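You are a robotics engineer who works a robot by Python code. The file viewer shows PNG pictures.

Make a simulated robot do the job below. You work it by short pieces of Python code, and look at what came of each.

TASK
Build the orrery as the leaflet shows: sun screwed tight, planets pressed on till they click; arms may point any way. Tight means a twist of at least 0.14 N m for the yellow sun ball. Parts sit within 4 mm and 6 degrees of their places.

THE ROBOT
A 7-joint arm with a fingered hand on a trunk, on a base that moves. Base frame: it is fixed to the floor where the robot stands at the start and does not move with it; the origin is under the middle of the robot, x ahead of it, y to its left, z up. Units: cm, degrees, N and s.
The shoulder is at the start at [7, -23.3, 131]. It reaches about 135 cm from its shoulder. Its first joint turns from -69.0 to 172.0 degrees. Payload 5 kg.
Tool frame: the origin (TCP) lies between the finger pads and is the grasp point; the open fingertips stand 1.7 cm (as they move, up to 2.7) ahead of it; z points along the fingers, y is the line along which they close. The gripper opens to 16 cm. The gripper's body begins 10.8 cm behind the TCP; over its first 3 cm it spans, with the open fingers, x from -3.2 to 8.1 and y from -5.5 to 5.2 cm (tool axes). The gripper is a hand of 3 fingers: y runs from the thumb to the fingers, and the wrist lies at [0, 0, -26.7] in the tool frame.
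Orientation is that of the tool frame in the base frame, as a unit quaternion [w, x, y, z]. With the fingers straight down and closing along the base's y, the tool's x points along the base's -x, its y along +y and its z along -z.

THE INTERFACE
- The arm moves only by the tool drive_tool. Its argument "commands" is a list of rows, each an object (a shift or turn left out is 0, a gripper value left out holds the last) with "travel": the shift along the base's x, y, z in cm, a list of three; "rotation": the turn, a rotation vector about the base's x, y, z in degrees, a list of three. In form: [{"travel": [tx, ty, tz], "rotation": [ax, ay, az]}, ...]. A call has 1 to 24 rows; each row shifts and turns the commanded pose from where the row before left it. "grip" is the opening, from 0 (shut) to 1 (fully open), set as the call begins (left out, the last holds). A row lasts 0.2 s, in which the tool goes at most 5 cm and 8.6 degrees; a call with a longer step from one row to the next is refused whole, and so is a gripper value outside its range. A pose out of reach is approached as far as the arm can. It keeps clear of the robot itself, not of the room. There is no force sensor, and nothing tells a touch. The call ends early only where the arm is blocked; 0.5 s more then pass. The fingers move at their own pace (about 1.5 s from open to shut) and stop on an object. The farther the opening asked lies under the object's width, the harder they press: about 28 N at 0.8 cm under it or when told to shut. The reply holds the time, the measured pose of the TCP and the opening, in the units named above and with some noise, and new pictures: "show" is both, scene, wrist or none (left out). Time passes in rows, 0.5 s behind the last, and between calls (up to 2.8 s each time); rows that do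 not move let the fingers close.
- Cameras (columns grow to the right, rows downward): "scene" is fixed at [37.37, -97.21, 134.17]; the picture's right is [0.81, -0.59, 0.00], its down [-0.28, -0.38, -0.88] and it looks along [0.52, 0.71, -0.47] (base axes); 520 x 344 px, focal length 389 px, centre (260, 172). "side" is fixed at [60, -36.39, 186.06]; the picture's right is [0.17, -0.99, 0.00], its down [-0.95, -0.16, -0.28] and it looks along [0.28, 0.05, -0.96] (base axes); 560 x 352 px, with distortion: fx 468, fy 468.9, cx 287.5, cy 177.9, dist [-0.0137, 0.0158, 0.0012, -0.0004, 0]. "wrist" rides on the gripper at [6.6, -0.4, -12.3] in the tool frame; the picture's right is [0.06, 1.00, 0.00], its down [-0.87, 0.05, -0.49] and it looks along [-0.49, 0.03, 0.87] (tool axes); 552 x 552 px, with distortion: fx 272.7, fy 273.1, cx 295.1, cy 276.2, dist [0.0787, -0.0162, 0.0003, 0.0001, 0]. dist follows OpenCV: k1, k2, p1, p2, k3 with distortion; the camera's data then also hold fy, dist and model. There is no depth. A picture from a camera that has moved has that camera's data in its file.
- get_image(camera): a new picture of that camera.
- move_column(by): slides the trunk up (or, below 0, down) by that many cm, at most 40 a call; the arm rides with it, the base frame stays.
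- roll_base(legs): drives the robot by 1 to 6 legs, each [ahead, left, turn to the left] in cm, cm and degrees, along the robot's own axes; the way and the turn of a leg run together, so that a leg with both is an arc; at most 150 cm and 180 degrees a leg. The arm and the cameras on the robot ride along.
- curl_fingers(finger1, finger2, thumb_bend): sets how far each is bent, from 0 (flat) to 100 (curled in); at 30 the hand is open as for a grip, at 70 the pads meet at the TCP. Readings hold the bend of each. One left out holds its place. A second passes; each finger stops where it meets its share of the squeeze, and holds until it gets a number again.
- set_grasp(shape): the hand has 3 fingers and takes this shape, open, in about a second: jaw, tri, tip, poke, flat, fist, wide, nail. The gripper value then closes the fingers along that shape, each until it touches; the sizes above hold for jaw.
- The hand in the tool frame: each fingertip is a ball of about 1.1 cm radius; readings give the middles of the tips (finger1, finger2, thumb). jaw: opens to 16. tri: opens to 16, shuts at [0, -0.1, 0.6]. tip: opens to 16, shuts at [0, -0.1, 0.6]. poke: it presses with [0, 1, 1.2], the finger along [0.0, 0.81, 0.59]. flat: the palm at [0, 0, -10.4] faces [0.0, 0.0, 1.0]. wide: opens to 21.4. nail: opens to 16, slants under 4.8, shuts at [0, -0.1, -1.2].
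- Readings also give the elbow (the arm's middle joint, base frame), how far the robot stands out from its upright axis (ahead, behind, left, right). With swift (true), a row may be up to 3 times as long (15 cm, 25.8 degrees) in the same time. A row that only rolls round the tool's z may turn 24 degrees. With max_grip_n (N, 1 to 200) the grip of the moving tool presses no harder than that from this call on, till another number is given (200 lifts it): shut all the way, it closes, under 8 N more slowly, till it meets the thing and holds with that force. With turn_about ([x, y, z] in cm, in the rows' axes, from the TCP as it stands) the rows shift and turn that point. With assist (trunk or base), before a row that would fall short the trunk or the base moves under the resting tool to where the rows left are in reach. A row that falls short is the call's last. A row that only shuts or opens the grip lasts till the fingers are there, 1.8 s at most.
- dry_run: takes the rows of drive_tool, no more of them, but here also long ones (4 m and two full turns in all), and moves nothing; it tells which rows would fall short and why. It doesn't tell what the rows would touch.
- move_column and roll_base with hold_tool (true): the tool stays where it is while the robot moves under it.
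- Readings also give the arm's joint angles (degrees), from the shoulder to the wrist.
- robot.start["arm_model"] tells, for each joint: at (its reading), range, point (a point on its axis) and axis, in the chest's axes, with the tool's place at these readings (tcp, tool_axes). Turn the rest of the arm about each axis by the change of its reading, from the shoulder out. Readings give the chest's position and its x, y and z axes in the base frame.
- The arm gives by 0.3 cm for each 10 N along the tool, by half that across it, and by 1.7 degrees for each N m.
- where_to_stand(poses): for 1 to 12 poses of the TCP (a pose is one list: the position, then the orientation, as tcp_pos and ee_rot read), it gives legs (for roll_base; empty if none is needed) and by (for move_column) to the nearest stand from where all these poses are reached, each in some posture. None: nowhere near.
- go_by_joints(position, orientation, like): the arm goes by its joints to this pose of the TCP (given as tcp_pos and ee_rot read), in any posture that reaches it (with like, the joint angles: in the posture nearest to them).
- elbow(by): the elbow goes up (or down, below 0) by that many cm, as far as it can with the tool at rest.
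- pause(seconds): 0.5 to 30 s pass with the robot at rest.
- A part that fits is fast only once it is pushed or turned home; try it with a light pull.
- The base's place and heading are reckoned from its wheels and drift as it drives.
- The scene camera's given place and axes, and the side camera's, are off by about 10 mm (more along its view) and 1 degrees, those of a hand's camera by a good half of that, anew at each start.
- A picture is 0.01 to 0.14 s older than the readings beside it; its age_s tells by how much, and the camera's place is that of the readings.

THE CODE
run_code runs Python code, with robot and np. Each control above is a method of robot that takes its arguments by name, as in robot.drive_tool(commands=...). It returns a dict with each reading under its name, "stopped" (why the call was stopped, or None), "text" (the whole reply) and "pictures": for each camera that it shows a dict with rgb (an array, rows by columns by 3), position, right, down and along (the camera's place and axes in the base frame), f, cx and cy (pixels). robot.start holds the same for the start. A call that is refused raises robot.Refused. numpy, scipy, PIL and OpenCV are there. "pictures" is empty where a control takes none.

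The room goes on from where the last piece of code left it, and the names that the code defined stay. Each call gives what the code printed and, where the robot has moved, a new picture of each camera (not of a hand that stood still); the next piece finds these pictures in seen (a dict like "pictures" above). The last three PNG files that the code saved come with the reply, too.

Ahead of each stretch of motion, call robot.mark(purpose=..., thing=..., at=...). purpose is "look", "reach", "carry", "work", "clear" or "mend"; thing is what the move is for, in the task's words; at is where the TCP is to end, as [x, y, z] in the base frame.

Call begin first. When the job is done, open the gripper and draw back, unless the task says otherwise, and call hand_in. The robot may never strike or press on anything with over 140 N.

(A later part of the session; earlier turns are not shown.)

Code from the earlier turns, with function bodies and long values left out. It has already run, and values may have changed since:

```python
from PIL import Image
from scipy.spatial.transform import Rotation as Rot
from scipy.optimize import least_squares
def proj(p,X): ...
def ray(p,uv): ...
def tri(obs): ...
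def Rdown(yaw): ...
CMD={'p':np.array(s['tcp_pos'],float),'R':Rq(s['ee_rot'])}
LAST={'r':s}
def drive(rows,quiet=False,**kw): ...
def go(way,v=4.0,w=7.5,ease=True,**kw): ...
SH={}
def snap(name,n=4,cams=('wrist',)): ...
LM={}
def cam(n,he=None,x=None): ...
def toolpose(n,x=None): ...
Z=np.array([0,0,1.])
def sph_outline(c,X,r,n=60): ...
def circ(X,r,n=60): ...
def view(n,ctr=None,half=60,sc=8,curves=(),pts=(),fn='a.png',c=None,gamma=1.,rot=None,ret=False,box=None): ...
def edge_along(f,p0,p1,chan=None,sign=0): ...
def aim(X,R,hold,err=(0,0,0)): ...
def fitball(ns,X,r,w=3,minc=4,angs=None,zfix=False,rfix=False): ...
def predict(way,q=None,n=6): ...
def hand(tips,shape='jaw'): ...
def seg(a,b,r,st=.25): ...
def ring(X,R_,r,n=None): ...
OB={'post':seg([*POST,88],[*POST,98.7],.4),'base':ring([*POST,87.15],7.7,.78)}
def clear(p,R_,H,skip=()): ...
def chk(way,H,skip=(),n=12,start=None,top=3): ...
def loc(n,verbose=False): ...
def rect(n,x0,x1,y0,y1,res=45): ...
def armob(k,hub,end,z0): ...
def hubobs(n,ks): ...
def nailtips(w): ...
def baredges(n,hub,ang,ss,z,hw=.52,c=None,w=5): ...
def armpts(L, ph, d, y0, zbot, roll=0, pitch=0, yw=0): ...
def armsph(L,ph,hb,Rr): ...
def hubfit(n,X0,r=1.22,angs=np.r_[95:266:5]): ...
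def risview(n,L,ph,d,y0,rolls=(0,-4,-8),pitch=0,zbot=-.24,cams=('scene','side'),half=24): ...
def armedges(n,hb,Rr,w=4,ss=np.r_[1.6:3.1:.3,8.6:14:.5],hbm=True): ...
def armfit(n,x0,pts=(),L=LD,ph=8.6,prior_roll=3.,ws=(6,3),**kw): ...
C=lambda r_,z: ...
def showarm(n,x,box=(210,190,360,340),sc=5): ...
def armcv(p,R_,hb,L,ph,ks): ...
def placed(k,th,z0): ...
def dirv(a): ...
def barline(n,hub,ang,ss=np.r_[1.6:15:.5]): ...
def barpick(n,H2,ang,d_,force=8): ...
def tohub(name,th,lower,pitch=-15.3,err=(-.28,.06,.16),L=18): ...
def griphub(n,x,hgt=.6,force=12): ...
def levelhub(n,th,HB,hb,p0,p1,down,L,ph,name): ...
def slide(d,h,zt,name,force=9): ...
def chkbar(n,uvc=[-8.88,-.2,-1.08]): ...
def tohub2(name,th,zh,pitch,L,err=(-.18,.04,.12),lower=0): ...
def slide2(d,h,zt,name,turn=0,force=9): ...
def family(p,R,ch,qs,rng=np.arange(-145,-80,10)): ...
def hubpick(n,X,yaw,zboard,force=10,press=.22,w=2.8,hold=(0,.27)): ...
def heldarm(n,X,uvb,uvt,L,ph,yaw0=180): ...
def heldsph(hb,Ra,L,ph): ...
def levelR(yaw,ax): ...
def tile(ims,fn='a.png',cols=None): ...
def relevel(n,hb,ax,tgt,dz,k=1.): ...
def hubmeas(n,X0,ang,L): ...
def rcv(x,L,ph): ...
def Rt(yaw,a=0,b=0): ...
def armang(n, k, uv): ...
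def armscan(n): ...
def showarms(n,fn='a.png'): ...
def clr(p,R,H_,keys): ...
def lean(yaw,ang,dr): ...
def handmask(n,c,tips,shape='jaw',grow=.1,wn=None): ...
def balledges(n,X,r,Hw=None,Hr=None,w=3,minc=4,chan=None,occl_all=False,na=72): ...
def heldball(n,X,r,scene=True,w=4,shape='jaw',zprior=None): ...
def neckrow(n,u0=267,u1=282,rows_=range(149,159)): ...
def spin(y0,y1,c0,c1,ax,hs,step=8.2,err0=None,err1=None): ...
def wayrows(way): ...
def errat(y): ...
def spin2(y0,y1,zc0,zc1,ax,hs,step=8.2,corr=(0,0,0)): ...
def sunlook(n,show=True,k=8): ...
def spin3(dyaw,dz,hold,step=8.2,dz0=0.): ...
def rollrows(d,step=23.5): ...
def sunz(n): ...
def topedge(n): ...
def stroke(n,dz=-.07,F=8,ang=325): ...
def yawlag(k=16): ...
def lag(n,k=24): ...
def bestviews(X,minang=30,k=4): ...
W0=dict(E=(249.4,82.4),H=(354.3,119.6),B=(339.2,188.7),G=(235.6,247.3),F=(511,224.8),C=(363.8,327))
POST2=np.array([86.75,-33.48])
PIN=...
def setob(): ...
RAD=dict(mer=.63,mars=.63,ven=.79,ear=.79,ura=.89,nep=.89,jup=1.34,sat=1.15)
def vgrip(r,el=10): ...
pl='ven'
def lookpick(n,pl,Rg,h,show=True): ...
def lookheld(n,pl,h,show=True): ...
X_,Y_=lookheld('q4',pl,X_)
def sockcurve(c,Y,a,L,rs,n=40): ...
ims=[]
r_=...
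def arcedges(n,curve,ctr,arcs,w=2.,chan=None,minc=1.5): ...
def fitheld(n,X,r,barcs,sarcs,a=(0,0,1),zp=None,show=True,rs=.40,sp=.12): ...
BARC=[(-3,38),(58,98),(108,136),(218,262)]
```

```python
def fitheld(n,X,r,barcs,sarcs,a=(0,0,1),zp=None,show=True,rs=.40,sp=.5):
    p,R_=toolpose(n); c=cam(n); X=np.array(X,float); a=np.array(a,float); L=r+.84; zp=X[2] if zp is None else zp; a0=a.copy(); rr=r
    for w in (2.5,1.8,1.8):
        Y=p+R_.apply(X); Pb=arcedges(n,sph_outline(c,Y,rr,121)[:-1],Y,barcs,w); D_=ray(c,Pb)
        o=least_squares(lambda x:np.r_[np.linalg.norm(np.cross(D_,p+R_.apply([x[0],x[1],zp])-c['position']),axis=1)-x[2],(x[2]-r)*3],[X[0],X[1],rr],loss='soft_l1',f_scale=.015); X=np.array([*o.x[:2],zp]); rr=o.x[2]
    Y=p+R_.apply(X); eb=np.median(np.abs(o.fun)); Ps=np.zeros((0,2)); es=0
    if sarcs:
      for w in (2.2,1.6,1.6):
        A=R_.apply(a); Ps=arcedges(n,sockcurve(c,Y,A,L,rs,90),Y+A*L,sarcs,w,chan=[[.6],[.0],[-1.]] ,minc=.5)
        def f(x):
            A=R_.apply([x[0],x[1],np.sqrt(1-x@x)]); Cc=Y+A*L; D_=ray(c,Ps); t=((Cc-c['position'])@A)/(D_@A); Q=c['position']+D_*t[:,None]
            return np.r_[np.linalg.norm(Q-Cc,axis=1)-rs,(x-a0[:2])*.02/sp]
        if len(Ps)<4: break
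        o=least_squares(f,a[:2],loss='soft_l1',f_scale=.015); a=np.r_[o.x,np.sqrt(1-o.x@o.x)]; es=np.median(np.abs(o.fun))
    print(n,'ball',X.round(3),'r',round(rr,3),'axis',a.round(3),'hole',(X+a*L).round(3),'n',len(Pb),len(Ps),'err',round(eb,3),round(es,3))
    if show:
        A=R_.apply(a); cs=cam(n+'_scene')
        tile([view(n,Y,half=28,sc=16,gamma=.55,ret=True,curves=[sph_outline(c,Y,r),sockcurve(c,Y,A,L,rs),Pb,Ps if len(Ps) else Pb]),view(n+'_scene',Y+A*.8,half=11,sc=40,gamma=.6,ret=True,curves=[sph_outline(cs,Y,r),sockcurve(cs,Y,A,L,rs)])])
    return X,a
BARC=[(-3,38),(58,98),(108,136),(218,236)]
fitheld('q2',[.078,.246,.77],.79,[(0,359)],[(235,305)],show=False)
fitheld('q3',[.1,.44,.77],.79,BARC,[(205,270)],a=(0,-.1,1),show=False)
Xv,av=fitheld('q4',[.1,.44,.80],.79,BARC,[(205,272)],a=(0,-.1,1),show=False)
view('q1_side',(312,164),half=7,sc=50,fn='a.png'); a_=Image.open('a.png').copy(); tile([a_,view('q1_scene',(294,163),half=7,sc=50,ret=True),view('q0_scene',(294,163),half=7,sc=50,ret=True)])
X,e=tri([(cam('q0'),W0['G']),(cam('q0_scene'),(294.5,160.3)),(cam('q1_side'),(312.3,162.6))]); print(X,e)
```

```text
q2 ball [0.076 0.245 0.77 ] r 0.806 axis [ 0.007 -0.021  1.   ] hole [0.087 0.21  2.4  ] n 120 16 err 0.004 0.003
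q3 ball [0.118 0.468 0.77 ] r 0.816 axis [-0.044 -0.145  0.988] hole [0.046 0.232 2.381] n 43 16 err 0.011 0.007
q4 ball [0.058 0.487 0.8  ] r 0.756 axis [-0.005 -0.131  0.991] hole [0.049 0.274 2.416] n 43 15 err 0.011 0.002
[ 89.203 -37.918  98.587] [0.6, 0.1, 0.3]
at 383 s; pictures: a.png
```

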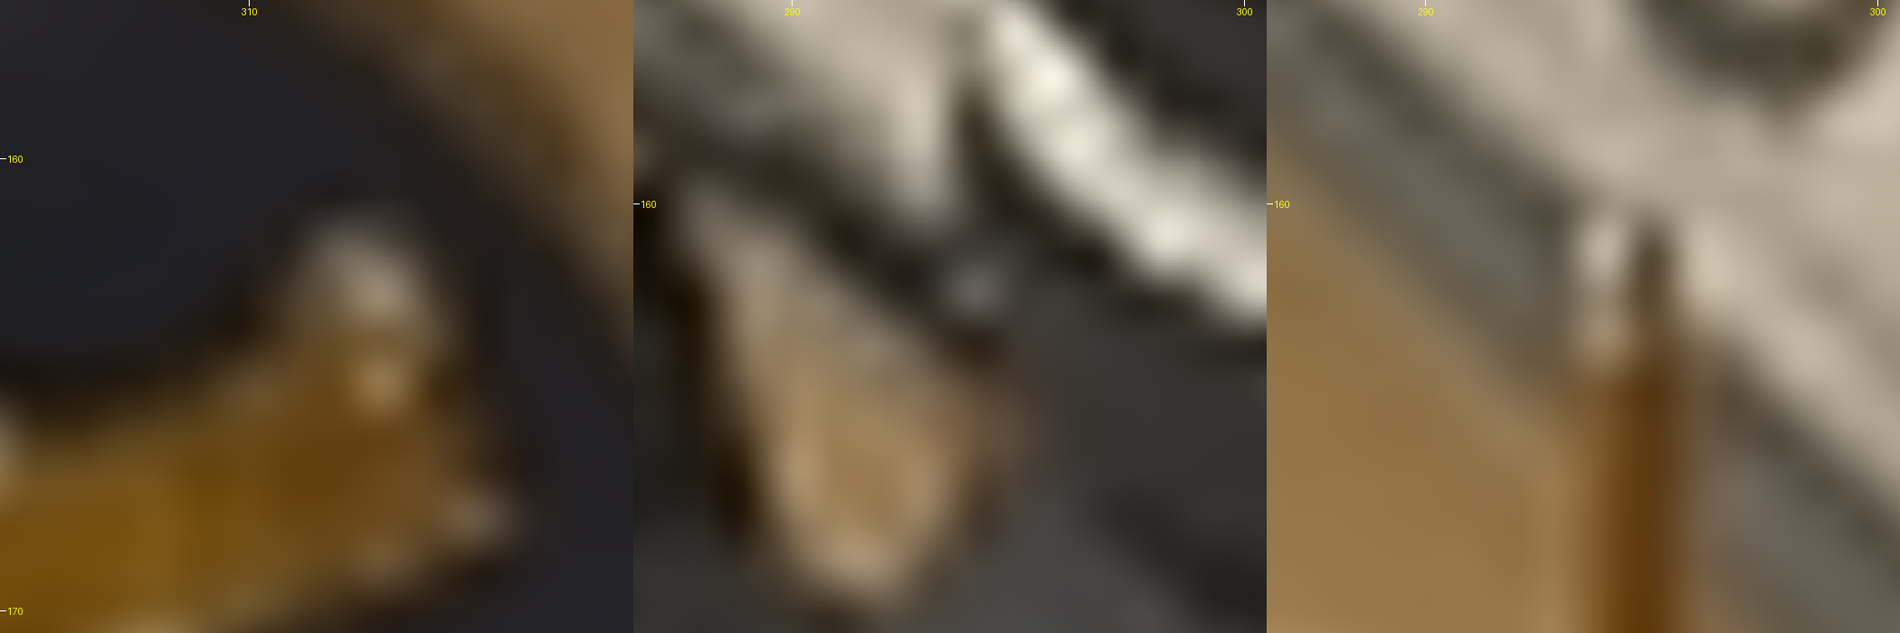

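```python
PIN['G']=np.array([89.2,-37.92,98.59]); setob()
def alignR(yaw,a,up=Z):
    R0=levelR(yaw,-np.array(a)); up=np.array(up,float)/np.linalg.norm(up); v=np.cross(Z,up)
    return Rot.from_rotvec(v)*R0
Xv=np.array([.08,.48,.80]); av=np.array([-.01,-.13,.991]); holev=Xv+av*1.63
Hc=hand(LAST['r']['fingertips'])
for yaw in (-100,-95,-90,-85,-80,-75,135,145):
    R=alignR(yaw,av); print(yaw,[(round(v,2),k) for dz in (2,.3,-.75) for v,k in [clr(PIN['G']+[0,0,dz]-R.apply(holev),R,Hc,['sun','neck','risC','risE','armG'])]])
Rp=alignR(-86,av); ph=aim(PIN['G']+[0,0,1.9],Rp,holev+[0,-.45,0],[-.08,.17,.2])
way=[(np.array([78.5,-54.5,97.]),Rdown(-93)),(np.array([86.,-43.,102.8]),alignR(-88,av)),(ph,Rp)]
chk(way,Hc); predict(way+[(ph-[0,0,2.7],Rp)])
```

```text
-100 [(np.float64(1.27), 'sun'), (np.float64(0.84), 'sun'), (np.float64(0.67), 'sun')]
-95 [(np.float64(1.42), 'sun'), (np.float64(1.06), 'sun'), (np.float64(0.94), 'sun')]
-90 [(np.float64(1.57), 'sun'), (np.float64(1.27), 'sun'), (np.float64(1.2), 'sun')]
-85 [(np.float64(1.47), 'sun'), (np.float64(1.22), 'sun'), (np.float64(1.38), 'sun')]
-80 [(np.float64(1.35), 'sun'), (np.float64(1.09), 'sun'), (np.float64(1.26), 'sun')]
-75 [(np.float64(1.23), 'sun'), (np.float64(0.96), 'sun'), (np.float64(1.14), 'sun')]
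135 [(np.float64(1.03), 'sun'), (np.float64(0.72), 'sun'), (np.float64(0.9), 'sun')]
145 [(np.float64(1.24), 'sun'), (np.float64(0.94), 'sun'), (np.float64(1.11), 'sun')]
 -> [ 78.5 -54.5  97. ] [('sat', 2.93), ('ura', 3.45), ('nep', 3.98)]
 -> [ 86.  -43.  102.8] [('risG', 4.19), ('sun', 5.03), ('armG', 6.59)]
 -> [ 89.2 -38.2 102.7] [('sun', 1.86), ('risG', 2.38), ('neck', 3.82)]
[ 78.5 -54.5  97. ] -93 q [ 112.   57. -122.   90.  -77.   12.  124.] err 0.0 shelf 9.1
[ 86.  -43.  102.8] -88 q [ 113.   49. -118.   91.  -73.   11.  129.] err 0.0 shelf 7.8
[ 89.2 -38.2 102.7] -86 q [ 112.   44. -117.   87.  -73.   12.  129.] err 0.0 shelf 6.1
[ 89.2 -38.2 100. ] -86 q [ 110.   44. -118.   87.  -71.   11.  129.] err 0.0 shelf 6.1
at 383 s; pictures: none, as the robot has not moved
```

```python
robot.mark(purpose='carry',thing='Venus (white planet)',at=[float(x) for x in ph-[0,0,2.6]])
go(way,v=4,w=7)
snap('q5',12,('wrist',)); snap('q5',24,('scene',)); loc('q5')
X5,a5=fitheld('q5',Xv,.79,BARC,[(205,272)],a=av,show=False)
p,R_=toolpose('q5'); Y=p+R_.apply(X5); A=R_.apply(a5); c=cam('q5'); cs=cam('q5_scene')
tile([view('q5',(285,240),half=35,sc=13,gamma=.6,ret=True,curves=[sph_outline(c,Y,.79),sockcurve(c,Y,A,1.63,.4),circ(PIN['G'],.13,12),circ(PIN['G']-[0,0,.75],.3,20)]),view('q5_scene',PIN['G']+[0,0,1.2],half=14,sc=33,gamma=.6,ret=True,curves=[sph_outline(cs,Y,.79),sockcurve(cs,Y,A,1.63,.4),circ(PIN['G'],.13,12),circ(PIN['G']-[0,0,.75],.3,20)])])
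```

```text
t 384.8 cmd [ 89.15 -38.19 102.71] tcp [88.81, -37.91, 102.9] err [-0.34  0.28  0.19] rot err [-0.18 -0.01 -0.03] yaw -86.0 grip 0.07 jaw
   q [111.8, 43.9, -116.9, 87.7, -73.0, 11.3, 129.1] tips [[1.47, 1.28, 0.72], [-1.45, 0.96, 0.59], [0.0, -1.31, 0.5]] bend [69.0, 70.0, 70.0] chest [0.65, -0.63, 131.11]
q5 feats 18 2 tool [ 88.96 -37.86 102.94] -cmd [-0.2   0.32  0.23] rot-cmd [-0.31 -0.04 -0.09]
q5 ball [0.064 0.474 0.8  ] r 0.767 axis [-0.001 -0.108  0.994] hole [0.062 0.298 2.42 ] n 43 16 err 0.015 0.001
at 385 s; pictures: scene, wrist, side, a.png
```

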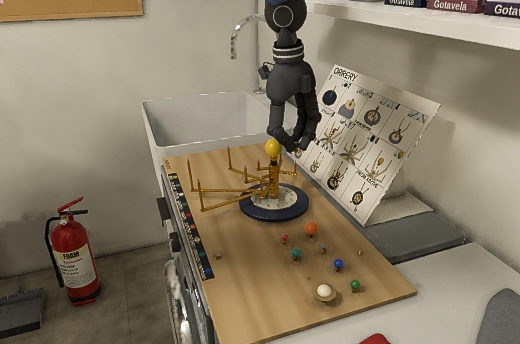

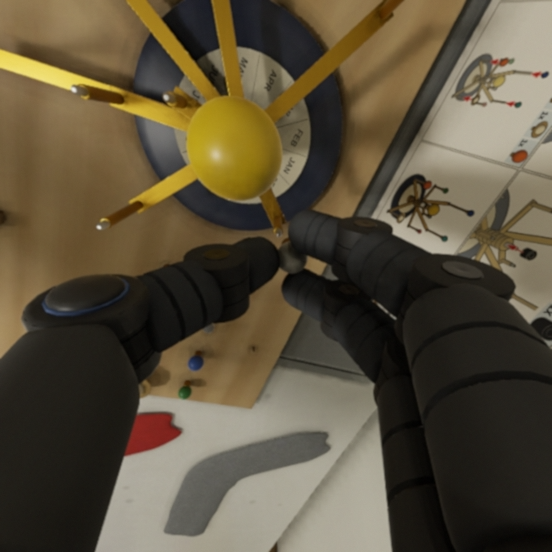

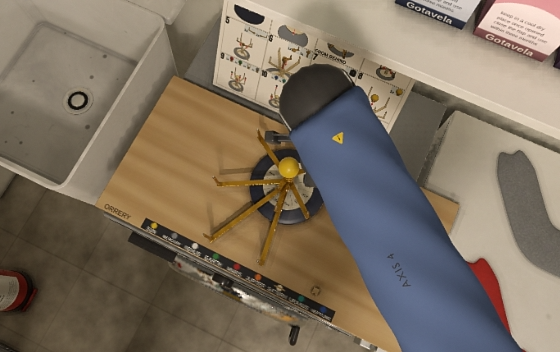

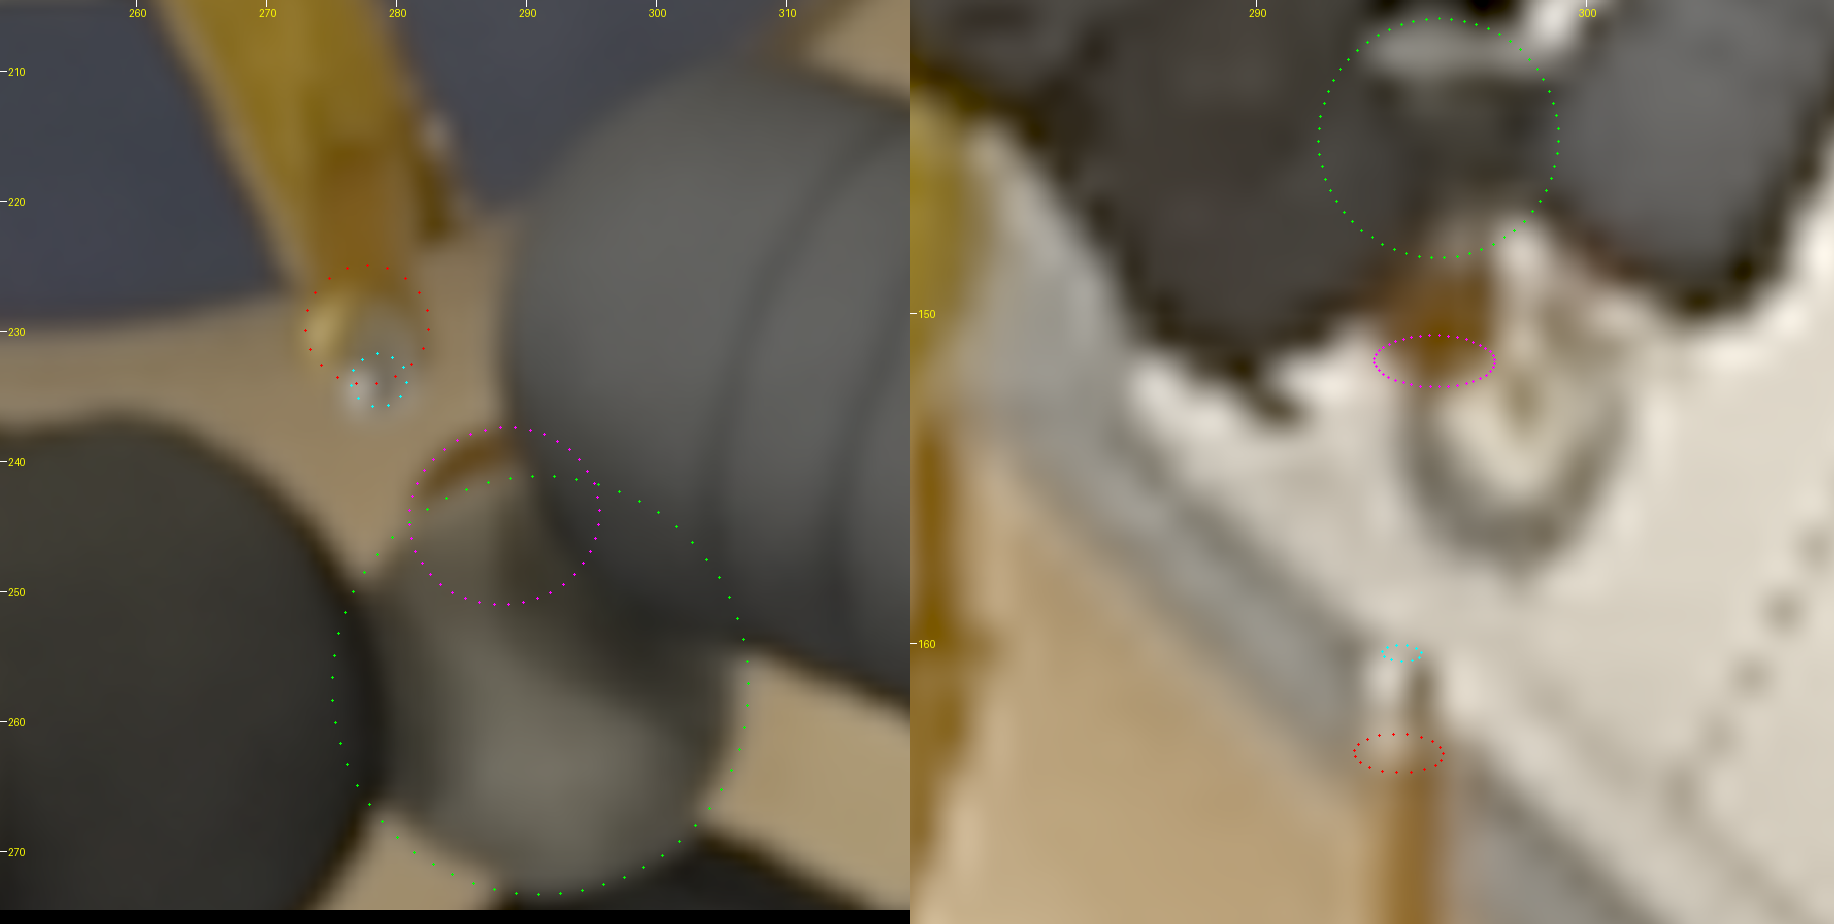

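```python
def wtri(obs,X0):
    o=least_squares(lambda X:np.concatenate([(proj(cam(n),X)[0]-uv)/s_ for n,uv,s_ in obs]),X0)
    return o.x,[(n,(proj(cam(n),o.x)[0]-uv).round(2).tolist()) for n,uv,s_ in obs]
X,e=wtri([('q5',(278.3,234.8),.4),('q0',W0['G'],.8),('q5_scene',(294.5,160.3),np.array([.2,.4])),('q1_side',(312.3,162.6),.5)],PIN['G']); print(X.round(3),e)
PIN['G']=X
Xv=np.array([.07,.478,.80]); av=np.array([-.005,-.12,.993]); holev=Xv+av*1.63
hw=p+R_.apply(holev); dd=X+[0,0,.15]-hw; print('hole',hw.round(3),'move',dd.round(3),'axis',R_.apply(av).round(3))
drive(wayrows([(CMD['p']+dd*[.6,.6,.45],CMD['R']),(CMD['p']+dd*[1,1,.85],CMD['R']),(CMD['p']+dd,CMD['R'])]))
def lookins(n,pl,X,a,pin,sarc=[(205,272)],barc=None,fit=True):
    snap(n,10,('wrist',)); snap(n,24,('scene',)); loc(n); r=RAD[pl]; L=r+.84
    X5,a5=fitheld(n,X,r,barc or BARC,sarc,a=a,show=False) if fit else (X,a)
    p,R_=toolpose(n); Y=p+R_.apply(X); A=R_.apply(a); c=cam(n); cs=cam(n+'_scene'); hw=Y+A*L
    print('ball world',Y.round(3),'pin - hole',(pin-hw).round(3))
    cv=lambda c:[sph_outline(c,Y,r),sockcurve(c,Y,A,L,.4),circ(pin,.13,12),circ(pin-[0,0,.75],.3,20)]
    tile([view(n,hw,half=32,sc=14,gamma=.6,ret=True,curves=cv(c)),view(n+'_scene',pin+[0,0,.3],half=12,sc=38,gamma=.6,ret=True,curves=cv(cs))])
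    return pin-hw,X5,a5
d,X5,a5=lookins('q6',pl,Xv,av,PIN['G'])
```

```text
[ 89.18  -37.963  98.64 ] [('q5', [0.02, -0.1]), ('q0', [-0.14, -0.05]), ('q5_scene', [-0.03, -0.12]), ('q1_side', [0.51, 0.03])]
hole [ 89.545 -37.749 100.581] move [-0.365 -0.213 -1.79 ] axis [ 0.011  0.    -1.   ]
t 385.6 cmd [ 88.79 -38.4  100.92] tcp [88.71, -38.2, 101.19] err [-0.08  0.2   0.27] rot err [-0.1  -0.09 -0.03] yaw -86.0 grip 0.07 jaw
   q [110.6, 44.5, -116.8, 88.2, -72.1, 10.1, 129.2] tips [[1.47, 1.28, 0.72], [-1.45, 0.96, 0.59], [0.0, -1.31, 0.5]] bend [69.0, 70.0, 70.0] chest [0.63, -0.66, 131.11]
q6 feats 17 3 tool [ 88.61 -38.19 101.14] -cmd [-0.18  0.21  0.23] rot-cmd [-0.24 -0.14 -0.06]
q6 ball [0.062 0.472 0.8  ] r 0.767 axis [ 0.001 -0.112  0.994] hole [0.063 0.289 2.42 ] n 43 16 err 0.016 0.003
ball world [ 89.183 -38.074 100.413] pin - hole [-0.023  0.109 -0.143]
at 386 s; pictures: scene, wrist, side, a.png
```

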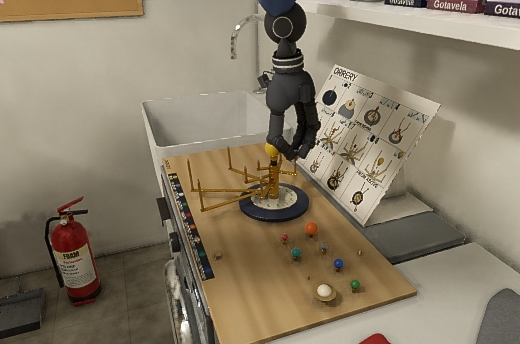

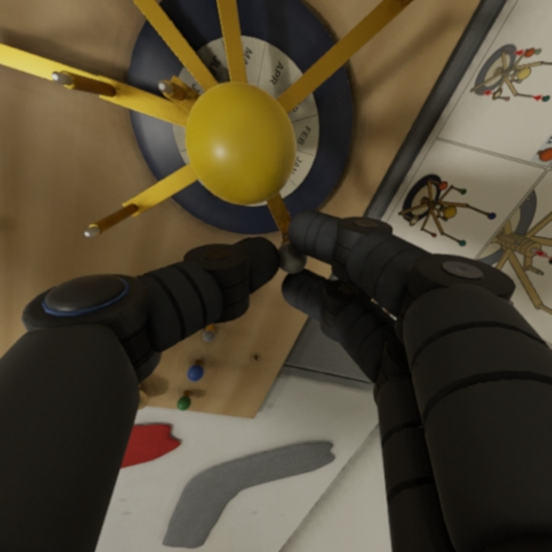

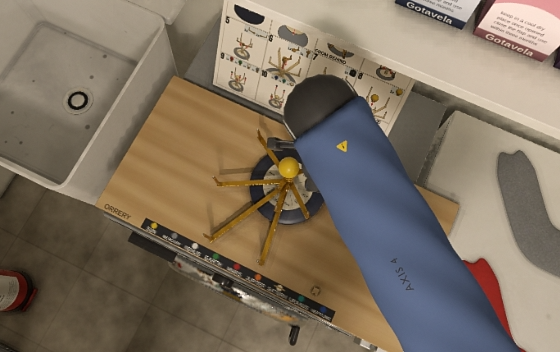

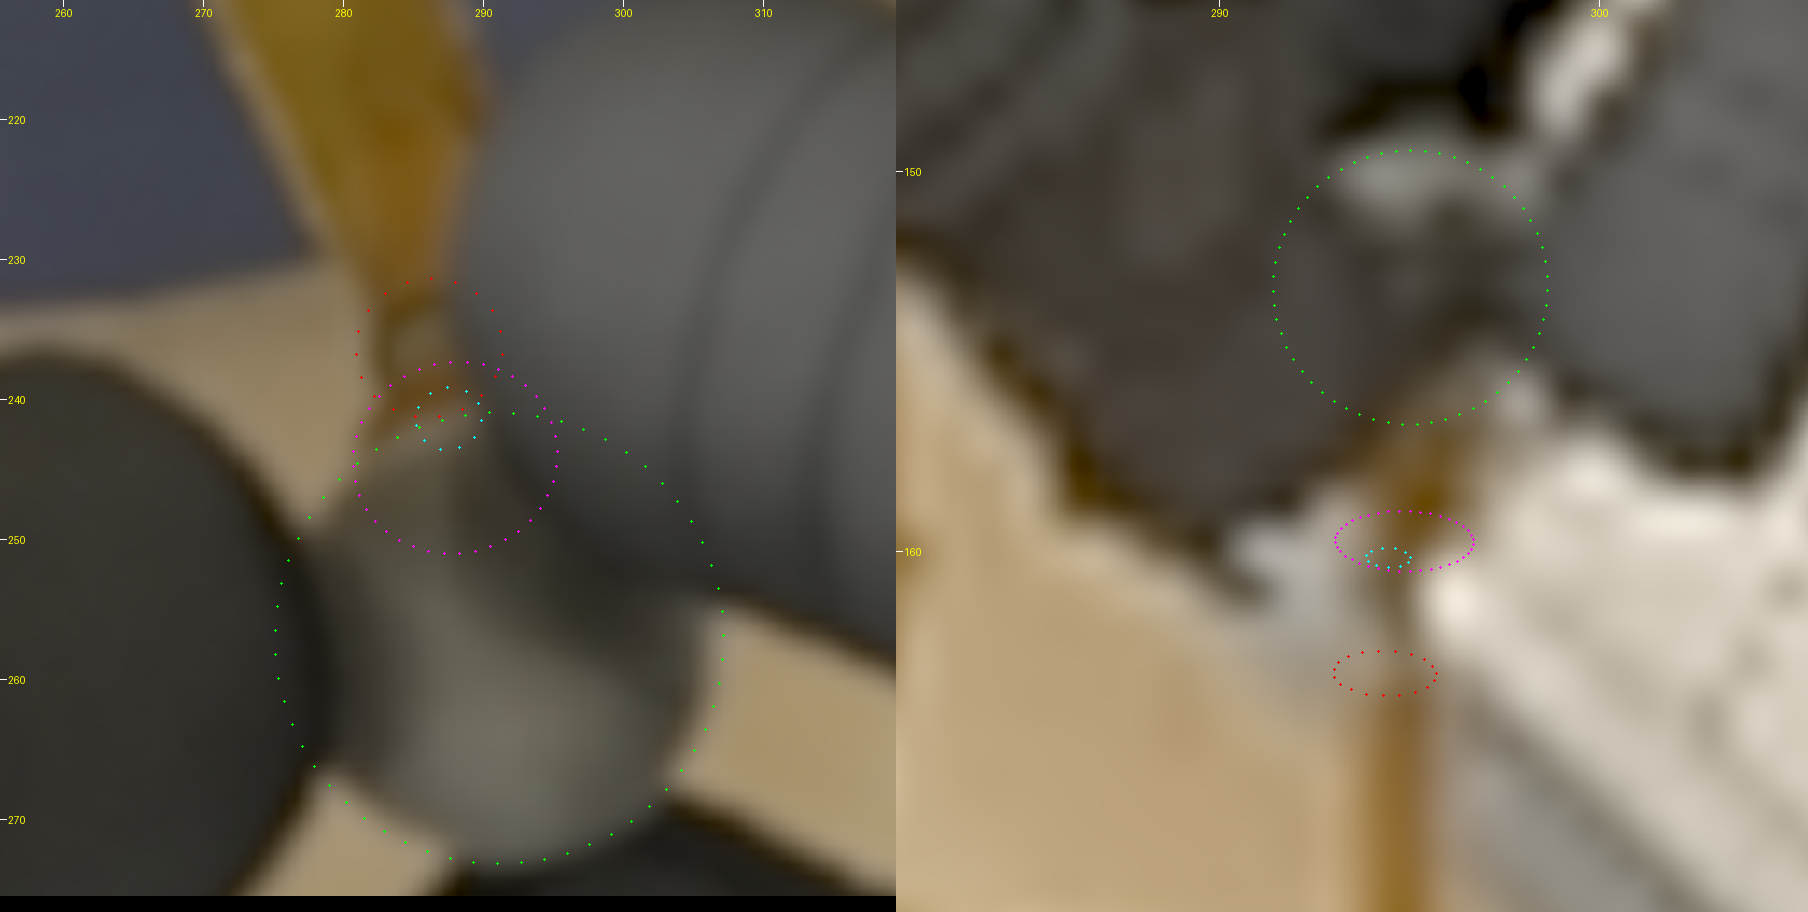

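```python
drive([{'travel':[-.035,.11,0]},{'travel':[0,0,-.2]},{'travel':[0,0,-.27]}])
d,X5,a5=lookins('q7',pl,Xv,av,PIN['G'])
```

```text
t 386.6 cmd [ 88.75 -38.29 100.45] tcp [88.73, -38.03, 100.57] err [-0.02  0.26  0.12] rot err [-0.1  -0.09 -0.03] yaw -86.0 grip 0.07 jaw
   q [110.2, 44.4, -116.8, 88.2, -71.8, 9.9, 129.3] tips [[1.47, 1.28, 0.72], [-1.45, 0.96, 0.59], [0.0, -1.31, 0.5]] bend [69.0, 70.0, 70.0] chest [0.64, -0.66, 131.11]
q7 feats 16 3 tool [ 88.7  -38.02 100.71] -cmd [-0.05  0.27  0.26] rot-cmd [-0.18 -0.11 -0.06]
q7 ball [0.056 0.473 0.8  ] r 0.767 axis [-0.157 -0.238  0.959] hole [-0.2    0.086  2.362] n 43 15 err 0.015 0.007
ball world [ 89.274 -37.903  99.98 ] pin - hole [-0.113 -0.064  0.291]
at 387 s; pictures: scene, wrist, side, a.png
```

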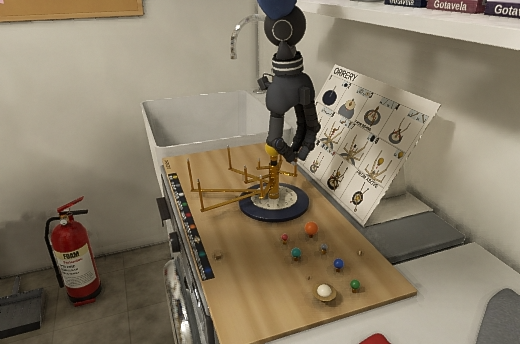

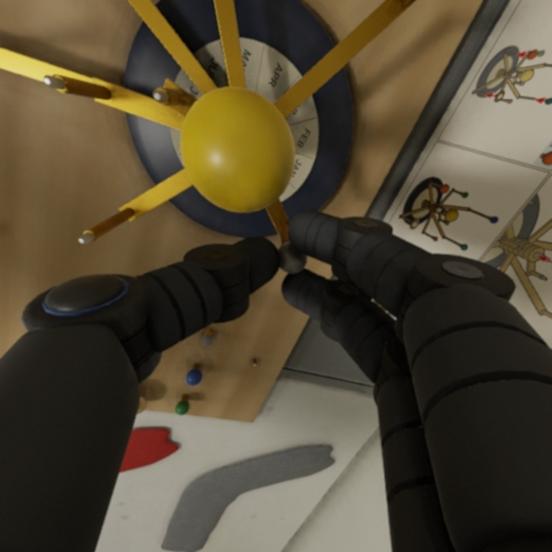

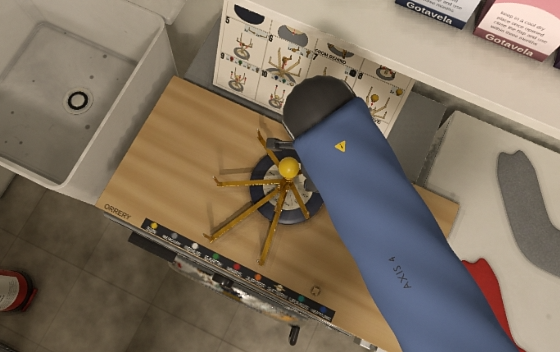

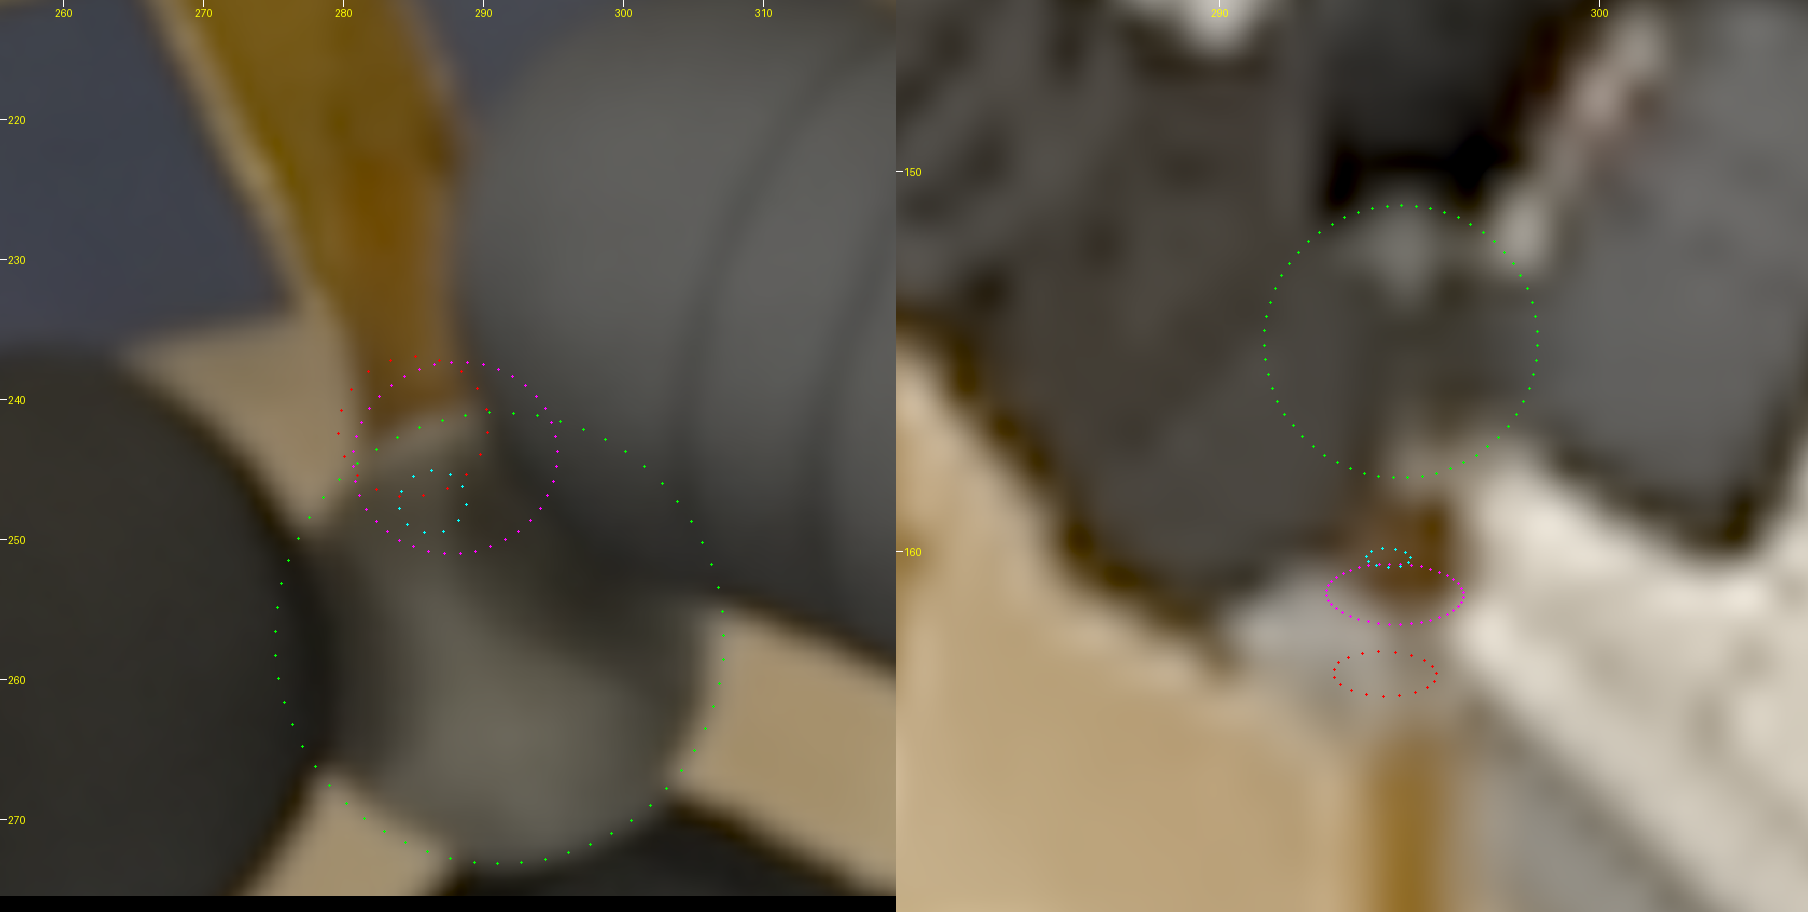

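```python
tile([view(n+'_scene',box=(276,150,304,180),sc=21,gamma=.7,ret=True) for n in ('q5','q6','q7')])
for n in ('q5','q6','q7'):
    f=SH[n+'_scene']['f32']; print(n)
    for v in range(157,169): print(v,f[v,291:299,2].round().astype(int),(f[v,291:299,0]-f[v,291:299,2]).round().astype(int))
```

```text
q5
157 [133 150 141 146 121  81  63  58] [25 28 29 28 24 20 20 23]
158 [ 94 131 146 147 144 132 129  96] [21 25 28 29 28 26 25 26]
159 [ 82  89 130 163 153 146 152 142] [17 21 25 29 30 30 30 30]
160 [ 94  76  72 124 127 149 144 144] [16 17 22 27 31 31 31 32]
161 [ 89  84  79 161  61 163 159 139] [18 16 21 28 33 32 31 31]
162 [ 76  83  77 111  50 145 160 145] [27 21 26 36 40 35 31 31]
163 [ 83  71  71 105  50  82 121 162] [41 33 38 51 52 40 30 29]
164 [ 85  76  60  51  23  59  71 131] [57 49 54 66 63 44 29 26]
165 [79 85 68 42 21 58 62 71] [68 63 67 76 70 46 26 22]
166 [73 76 77 38 21 62 86 75] [73 71 76 82 72 46 25 18]
167 [73 71 72 33 21 67 87 85] [75 74 79 84 73 47 25 17]
168 [77 72 72 31 20 61 76 83] [76 75 80 86 77 52 29 18]
q6
157 [23 22 15  6 21 15 42 76] [ 8  9 14 25 36 40 35 27]
158 [ 19  14  18  19  13  16  63 105] [ 9 13 23 39 50 51 42 34]
159 [ 24  29  89  45   5  20  80 155] [11 16 29 46 55 51 43 35]
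160 [104 119 104  49  19  81 112 157] [14 17 28 42 48 45 39 34]
161 [ 43 111  98  43  44 182 162 140] [18 17 24 34 39 37 34 33]
162 [ 94 104  98  67  46 156 166 144] [27 21 25 35 38 35 32 31]
163 [ 90  87  81  71  44  87 125 161] [42 32 35 46 47 37 30 30]
164 [ 87  82  74  46  21  60  74 132] [57 48 50 60 57 41 28 26]
165 [82 85 74 38 21 60 63 70] [69 62 64 71 64 42 25 22]
166 [72 76 79 34 21 64 94 76] [74 71 75 79 69 44 24 18]
167 [74 71 74 32 22 68 88 86] [75 75 79 83 72 46 25 17]
168 [76 71 74 34 20 60 75 85] [76 76 80 86 77 52 29 18]
q7
157 [26 26 23 15 36 28 49 48] [ 7  7  8 12 17 21 19 14]
158 [ 26  26  21  15  53  59  89 115] [ 7  7 10 17 26 30 29 23]
159 [ 26  24  17  14  14  20 122 170] [ 8  9 15 26 35 38 34 30]
160 [ 20  21  16  21   9  15  92 158] [ 8 12 20 34 42 41 36 32]
161 [ 27  68  69  27  10  28 108 141] [11 14 22 33 40 39 34 32]
162 [101 107 106  90  51  90 177 145] [20 18 20 27 33 34 32 31]
163 [ 80  92  88  94  64  76 142 168] [35 27 23 25 30 32 30 30]
164 [ 96  85  71  84  66  70  68 133] [54 43 34 36 40 38 30 27]
165 [80 89 77 62 38 45 54 70] [68 59 53 56 60 50 33 24]
166 [72 76 86 44 22 42 72 73] [74 70 69 74 76 60 35 21]
167 [74 71 81 40 16 42 82 84] [76 75 77 83 83 64 36 20]
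168 [75 71 74 40 13 43 76 83] [76 76 80 87 85 65 37 20]
at 387 s; pictures: a.png
```

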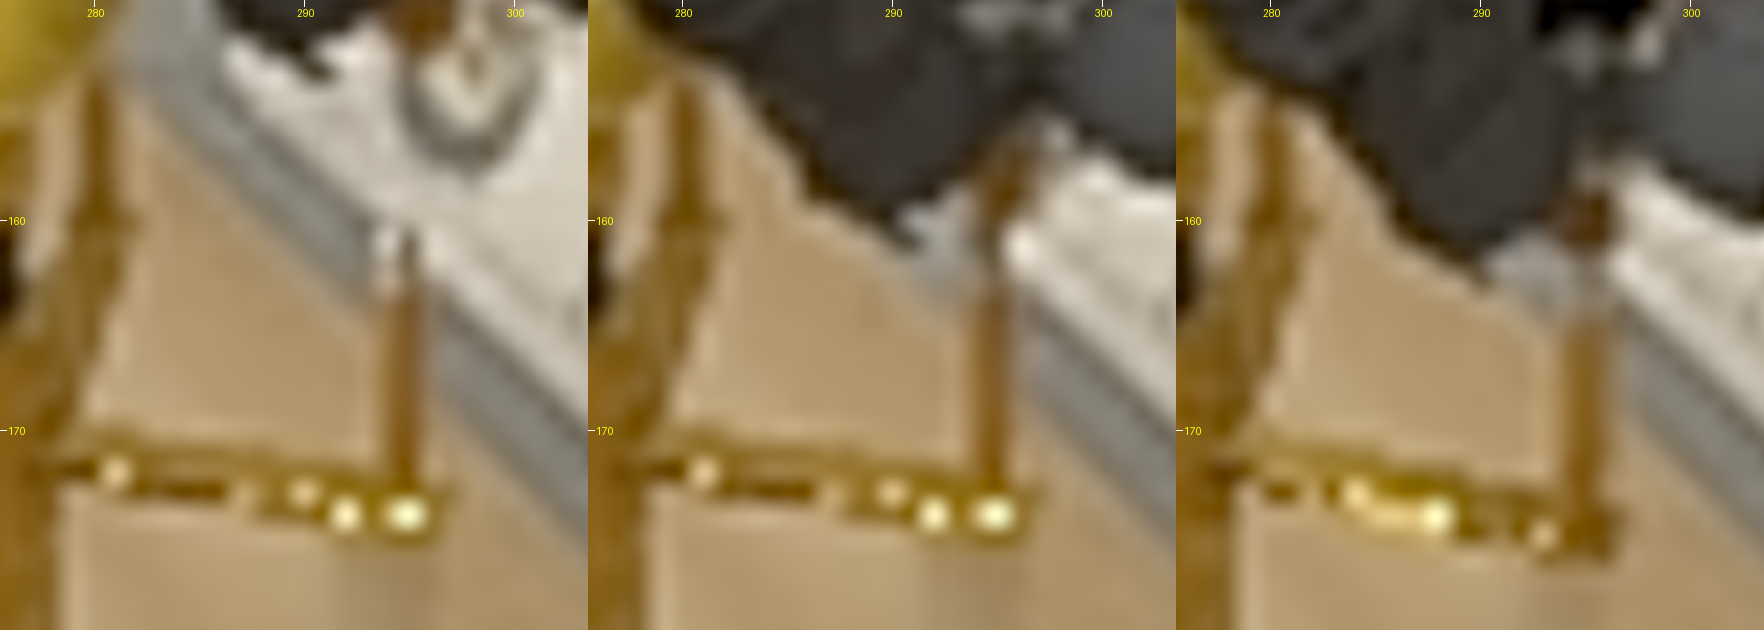

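```python
for n in ('q0','q5','q6','q7'):
    Y,r_,e=fitball([n],np.array([*POST2,100.9]),2.0,w=5,rfix=False,zfix=True); Y,r_,e=fitball([n],Y,r_,w=2.5,rfix=False,zfix=True); print(n,Y.round(3),round(r_,3),round(e,3))
Y,r_,e=fitball(['q0','q5','q6','q7','q0_scene','q1_side'],np.array([*POST2,100.9]),2.0,w=2.5); print(Y,r_,e)
def armmodel(k,th,dr,ro=0,P0=None):
    z0=89.5+.9*'DAFCEHGB'.index(k)
    R=Rot.from_euler('z',th,degrees=True)*Rot.from_euler('y',dr,degrees=True)*Rot.from_euler('x',ro,degrees=True)
    return np.array([*POST2,z0+.45]),R
tile([view(n,box=(255,190,305,255),sc=12,gamma=.6,ret=True,curves=[circ(PIN['G']-[0,0,.75],.27,30),circ(PIN['G']-[0,0,3.1],.27,30)]) for n in ('q5','q6','q7')])
```

```text
q0 [ 86.793 -33.468 100.896] 2.018 0.011
q5 [ 86.742 -33.517 100.89 ] 2.0 0.012
q6 [ 86.727 -33.524 100.833] 2.008 0.016
Traceback (most recent call last):
  File "code221", line 2, in <module>
    Y,r_,e=fitball([n],np.array([*POST2,100.9]),2.0,w=5,rfix=False,zfix=True); Y,r_,e=fitball([n],Y,r_,w=2.5,rfix=False,zfix=True); print(n,Y.round(3),round(r_,3),round(e,3))
                                                                                      ~~~~~~~^^^^^^^^^^^^^^^^^^^^^^^^^^^^^^^^^^^^^
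  File "code29", line 15, in fitball
    o=least_squares(f,[*X,r],loss='cauchy',f_scale=.03); X=o.x[:3]; r=o.x[3]
  File "code29", line 14, in f
    return np.concatenate([np.linalg.norm(np.cross(d,Y-c['position']),axis=1)-rr for c,d in E])
           ~~~~~~~~~~~~~~^^^^^^^^^^^^^^^^^^^^^^^^^^^^^^^^^^^^^^^^^^^^^^^^^^^^^^^^^^^^^^^^^^^^^^
ValueError: need at least one array to concatenate
at 387 s; pictures: none, as the robot has not moved
```

```python
SUN=np.array([86.75,-33.5,100.9])
def sunfit(n,z=100.9):
    c=cam(n); Y=SUN.copy(); r=2.0; Hw,Hr=handmask(n,None,SH[n]['r']['fingertips'],'jaw')
    for w in (5,2.5,2):
        _,P_=balledges(n,Y,r,Hw,Hr,w); D_=ray(c,P_)
        o=least_squares(lambda x:np.linalg.norm(np.cross(D_,np.array([x[0],x[1],z])-c['position']),axis=1)-x[2],[Y[0],Y[1],r],loss='soft_l1',f_scale=.02); Y=np.array([*o.x[:2],z]); r=o.x[2]
    return Y,r,len(P_)
for n in ('q0','q5','q6','q7'): print(n,sunfit(n))
tile([view(n,box=(255,190,305,255),sc=12,gamma=.6,ret=True,curves=[circ(PIN['G']-[0,0,.75],.27,30),circ(PIN['G']-[0,0,3.1],.27,30)]) for n in ('q5','q6','q7')])
```

```text
q0 (array([ 86.787, -33.472, 100.9  ]), np.float64(2.013636567947998), 72)
q5 (array([ 86.742, -33.517, 100.9  ]), np.float64(1.9997370247538149), 69)
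q6 (array([ 86.734, -33.522, 100.9  ]), np.float64(2.0015853531657775), 69)
q7 (array([ 86.74 , -33.529, 100.9  ]), np.float64(2.0026567199053247), 69)
at 387 s; pictures: a.png
```

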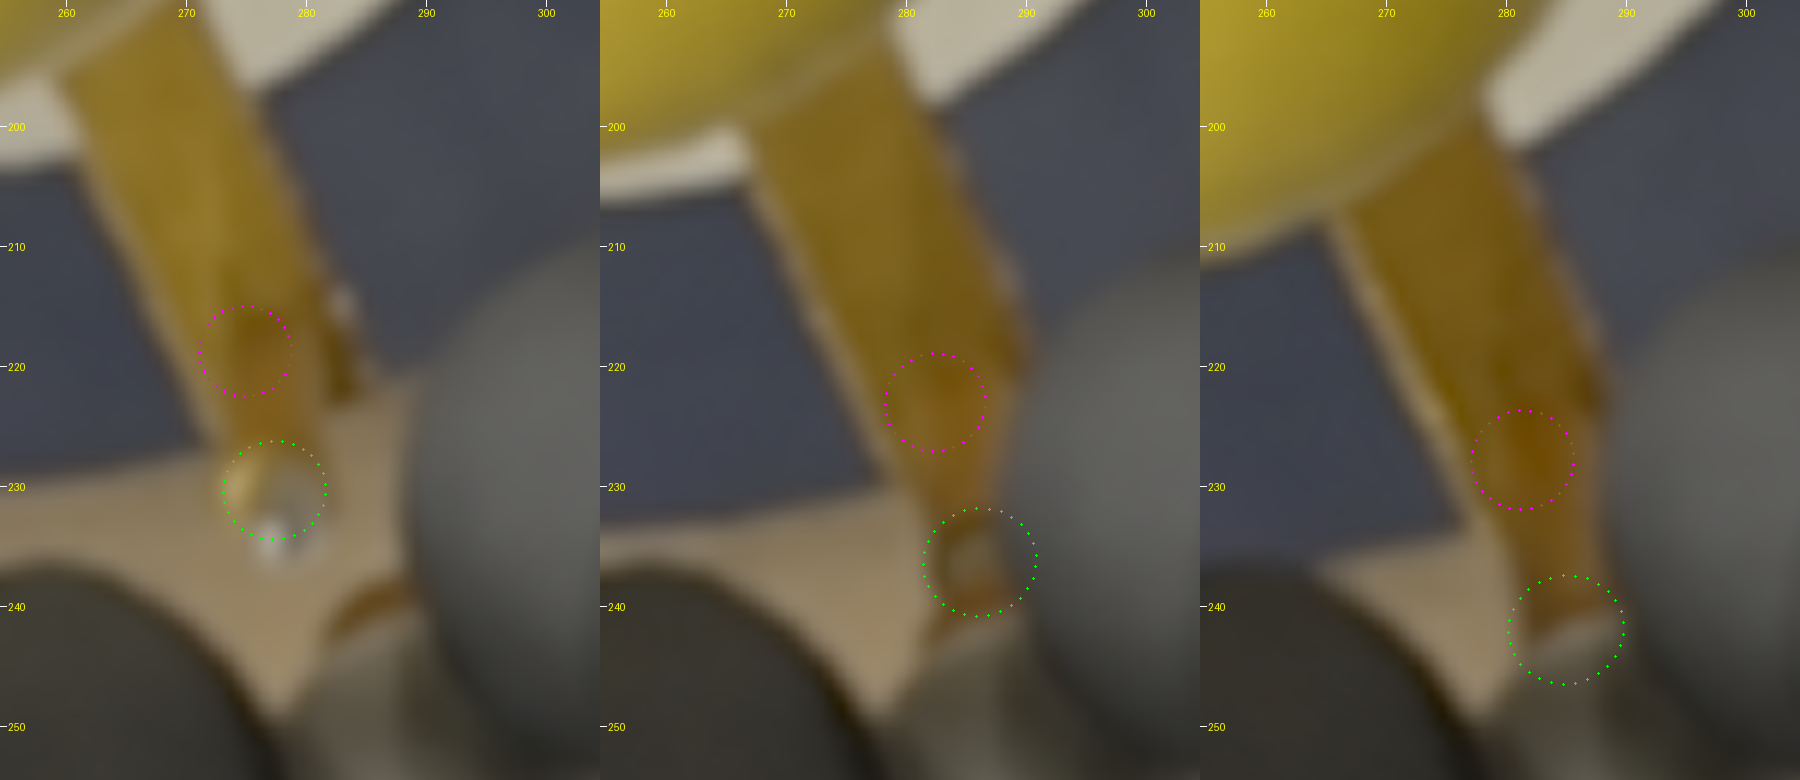

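```python
drive([{'travel':[-.03,-.1,0]},{'travel':[-.03,-.1,0]}])
d,X5,a5=lookins('q8',pl,Xv,av,PIN['G'])
def rows_(n,u0,u1,v0,v1):
    f=SH[n+'_scene']['f32']; print(n,list(range(u0,u1)))
    for v in range(v0,v1): print(v,f[v,u0:u1,2].round().astype(int),(f[v,u0:u1,0]-f[v,u0:u1,2]).round().astype(int))
rows_('q8',291,299,158,169)
tile([view(n+'_scene',box=(276,150,304,180),sc=21,gamma=.7,ret=True) for n in ('q6','q7','q8')],'b.png')
```

```text
t 387.3 cmd [ 88.69 -38.49 100.45] tcp [88.69, -38.32, 100.54] err [-0.    0.17  0.09] rot err [-0.1  -0.09 -0.03] yaw -86.0 grip 0.07 jaw
   q [110.1, 44.6, -116.8, 88.1, -71.8, 9.9, 129.1] tips [[1.49, 1.24, 0.67], [-1.45, 0.96, 0.59], [0.0, -1.31, 0.5]] bend [69.0, 70.0, 70.0] chest [0.62, -0.66, 131.11]
q8 feats 17 3 tool [ 88.67 -38.26 100.66] -cmd [-0.02  0.23  0.21] rot-cmd [-0.11 -0.04 -0.05]
q8 ball [0.062 0.471 0.8  ] r 0.769 axis [ 0.067 -0.087  0.994] hole [0.171 0.328 2.42 ] n 43 16 err 0.017 0.012
ball world [ 89.246 -38.141  99.931] pin - hole [-0.083  0.172  0.34 ]
q8 [291, 292, 293, 294, 295, 296, 297, 298]
158 [24 23 22 15 14 26 47 96] [ 7  6  7 11 16 20 21 19]
159 [ 24  23  19  11  17  20  68 169] [ 7  7 10 18 27 30 29 26]
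160 [ 23  19  12  15  18   1  48 161] [ 7  9 17 30 39 39 34 31]
161 [ 19  15  31  29   9   7  55 140] [ 9 12 22 37 45 42 36 32]
162 [ 45  68 120  45  10  28 104 147] [15 15 23 35 42 39 34 32]
163 [ 58 103  99  93  44 109 157 174] [29 24 24 32 38 36 31 30]
164 [ 78  93  86  36  26  39  80 130] [50 40 36 40 45 39 30 27]
165 [86 93 83 47 16 51 57 69] [66 58 54 57 58 47 31 24]
166 [77 77 90 38  8 48 73 73] [74 70 68 70 68 53 32 20]
167 [76 70 83 33  8 57 82 82] [76 75 75 78 74 56 32 19]
168 [75 72 78 31  6 57 77 83] [76 76 78 82 77 59 35 20]
at 387 s; pictures: scene, wrist, side, a.png, b.png
```

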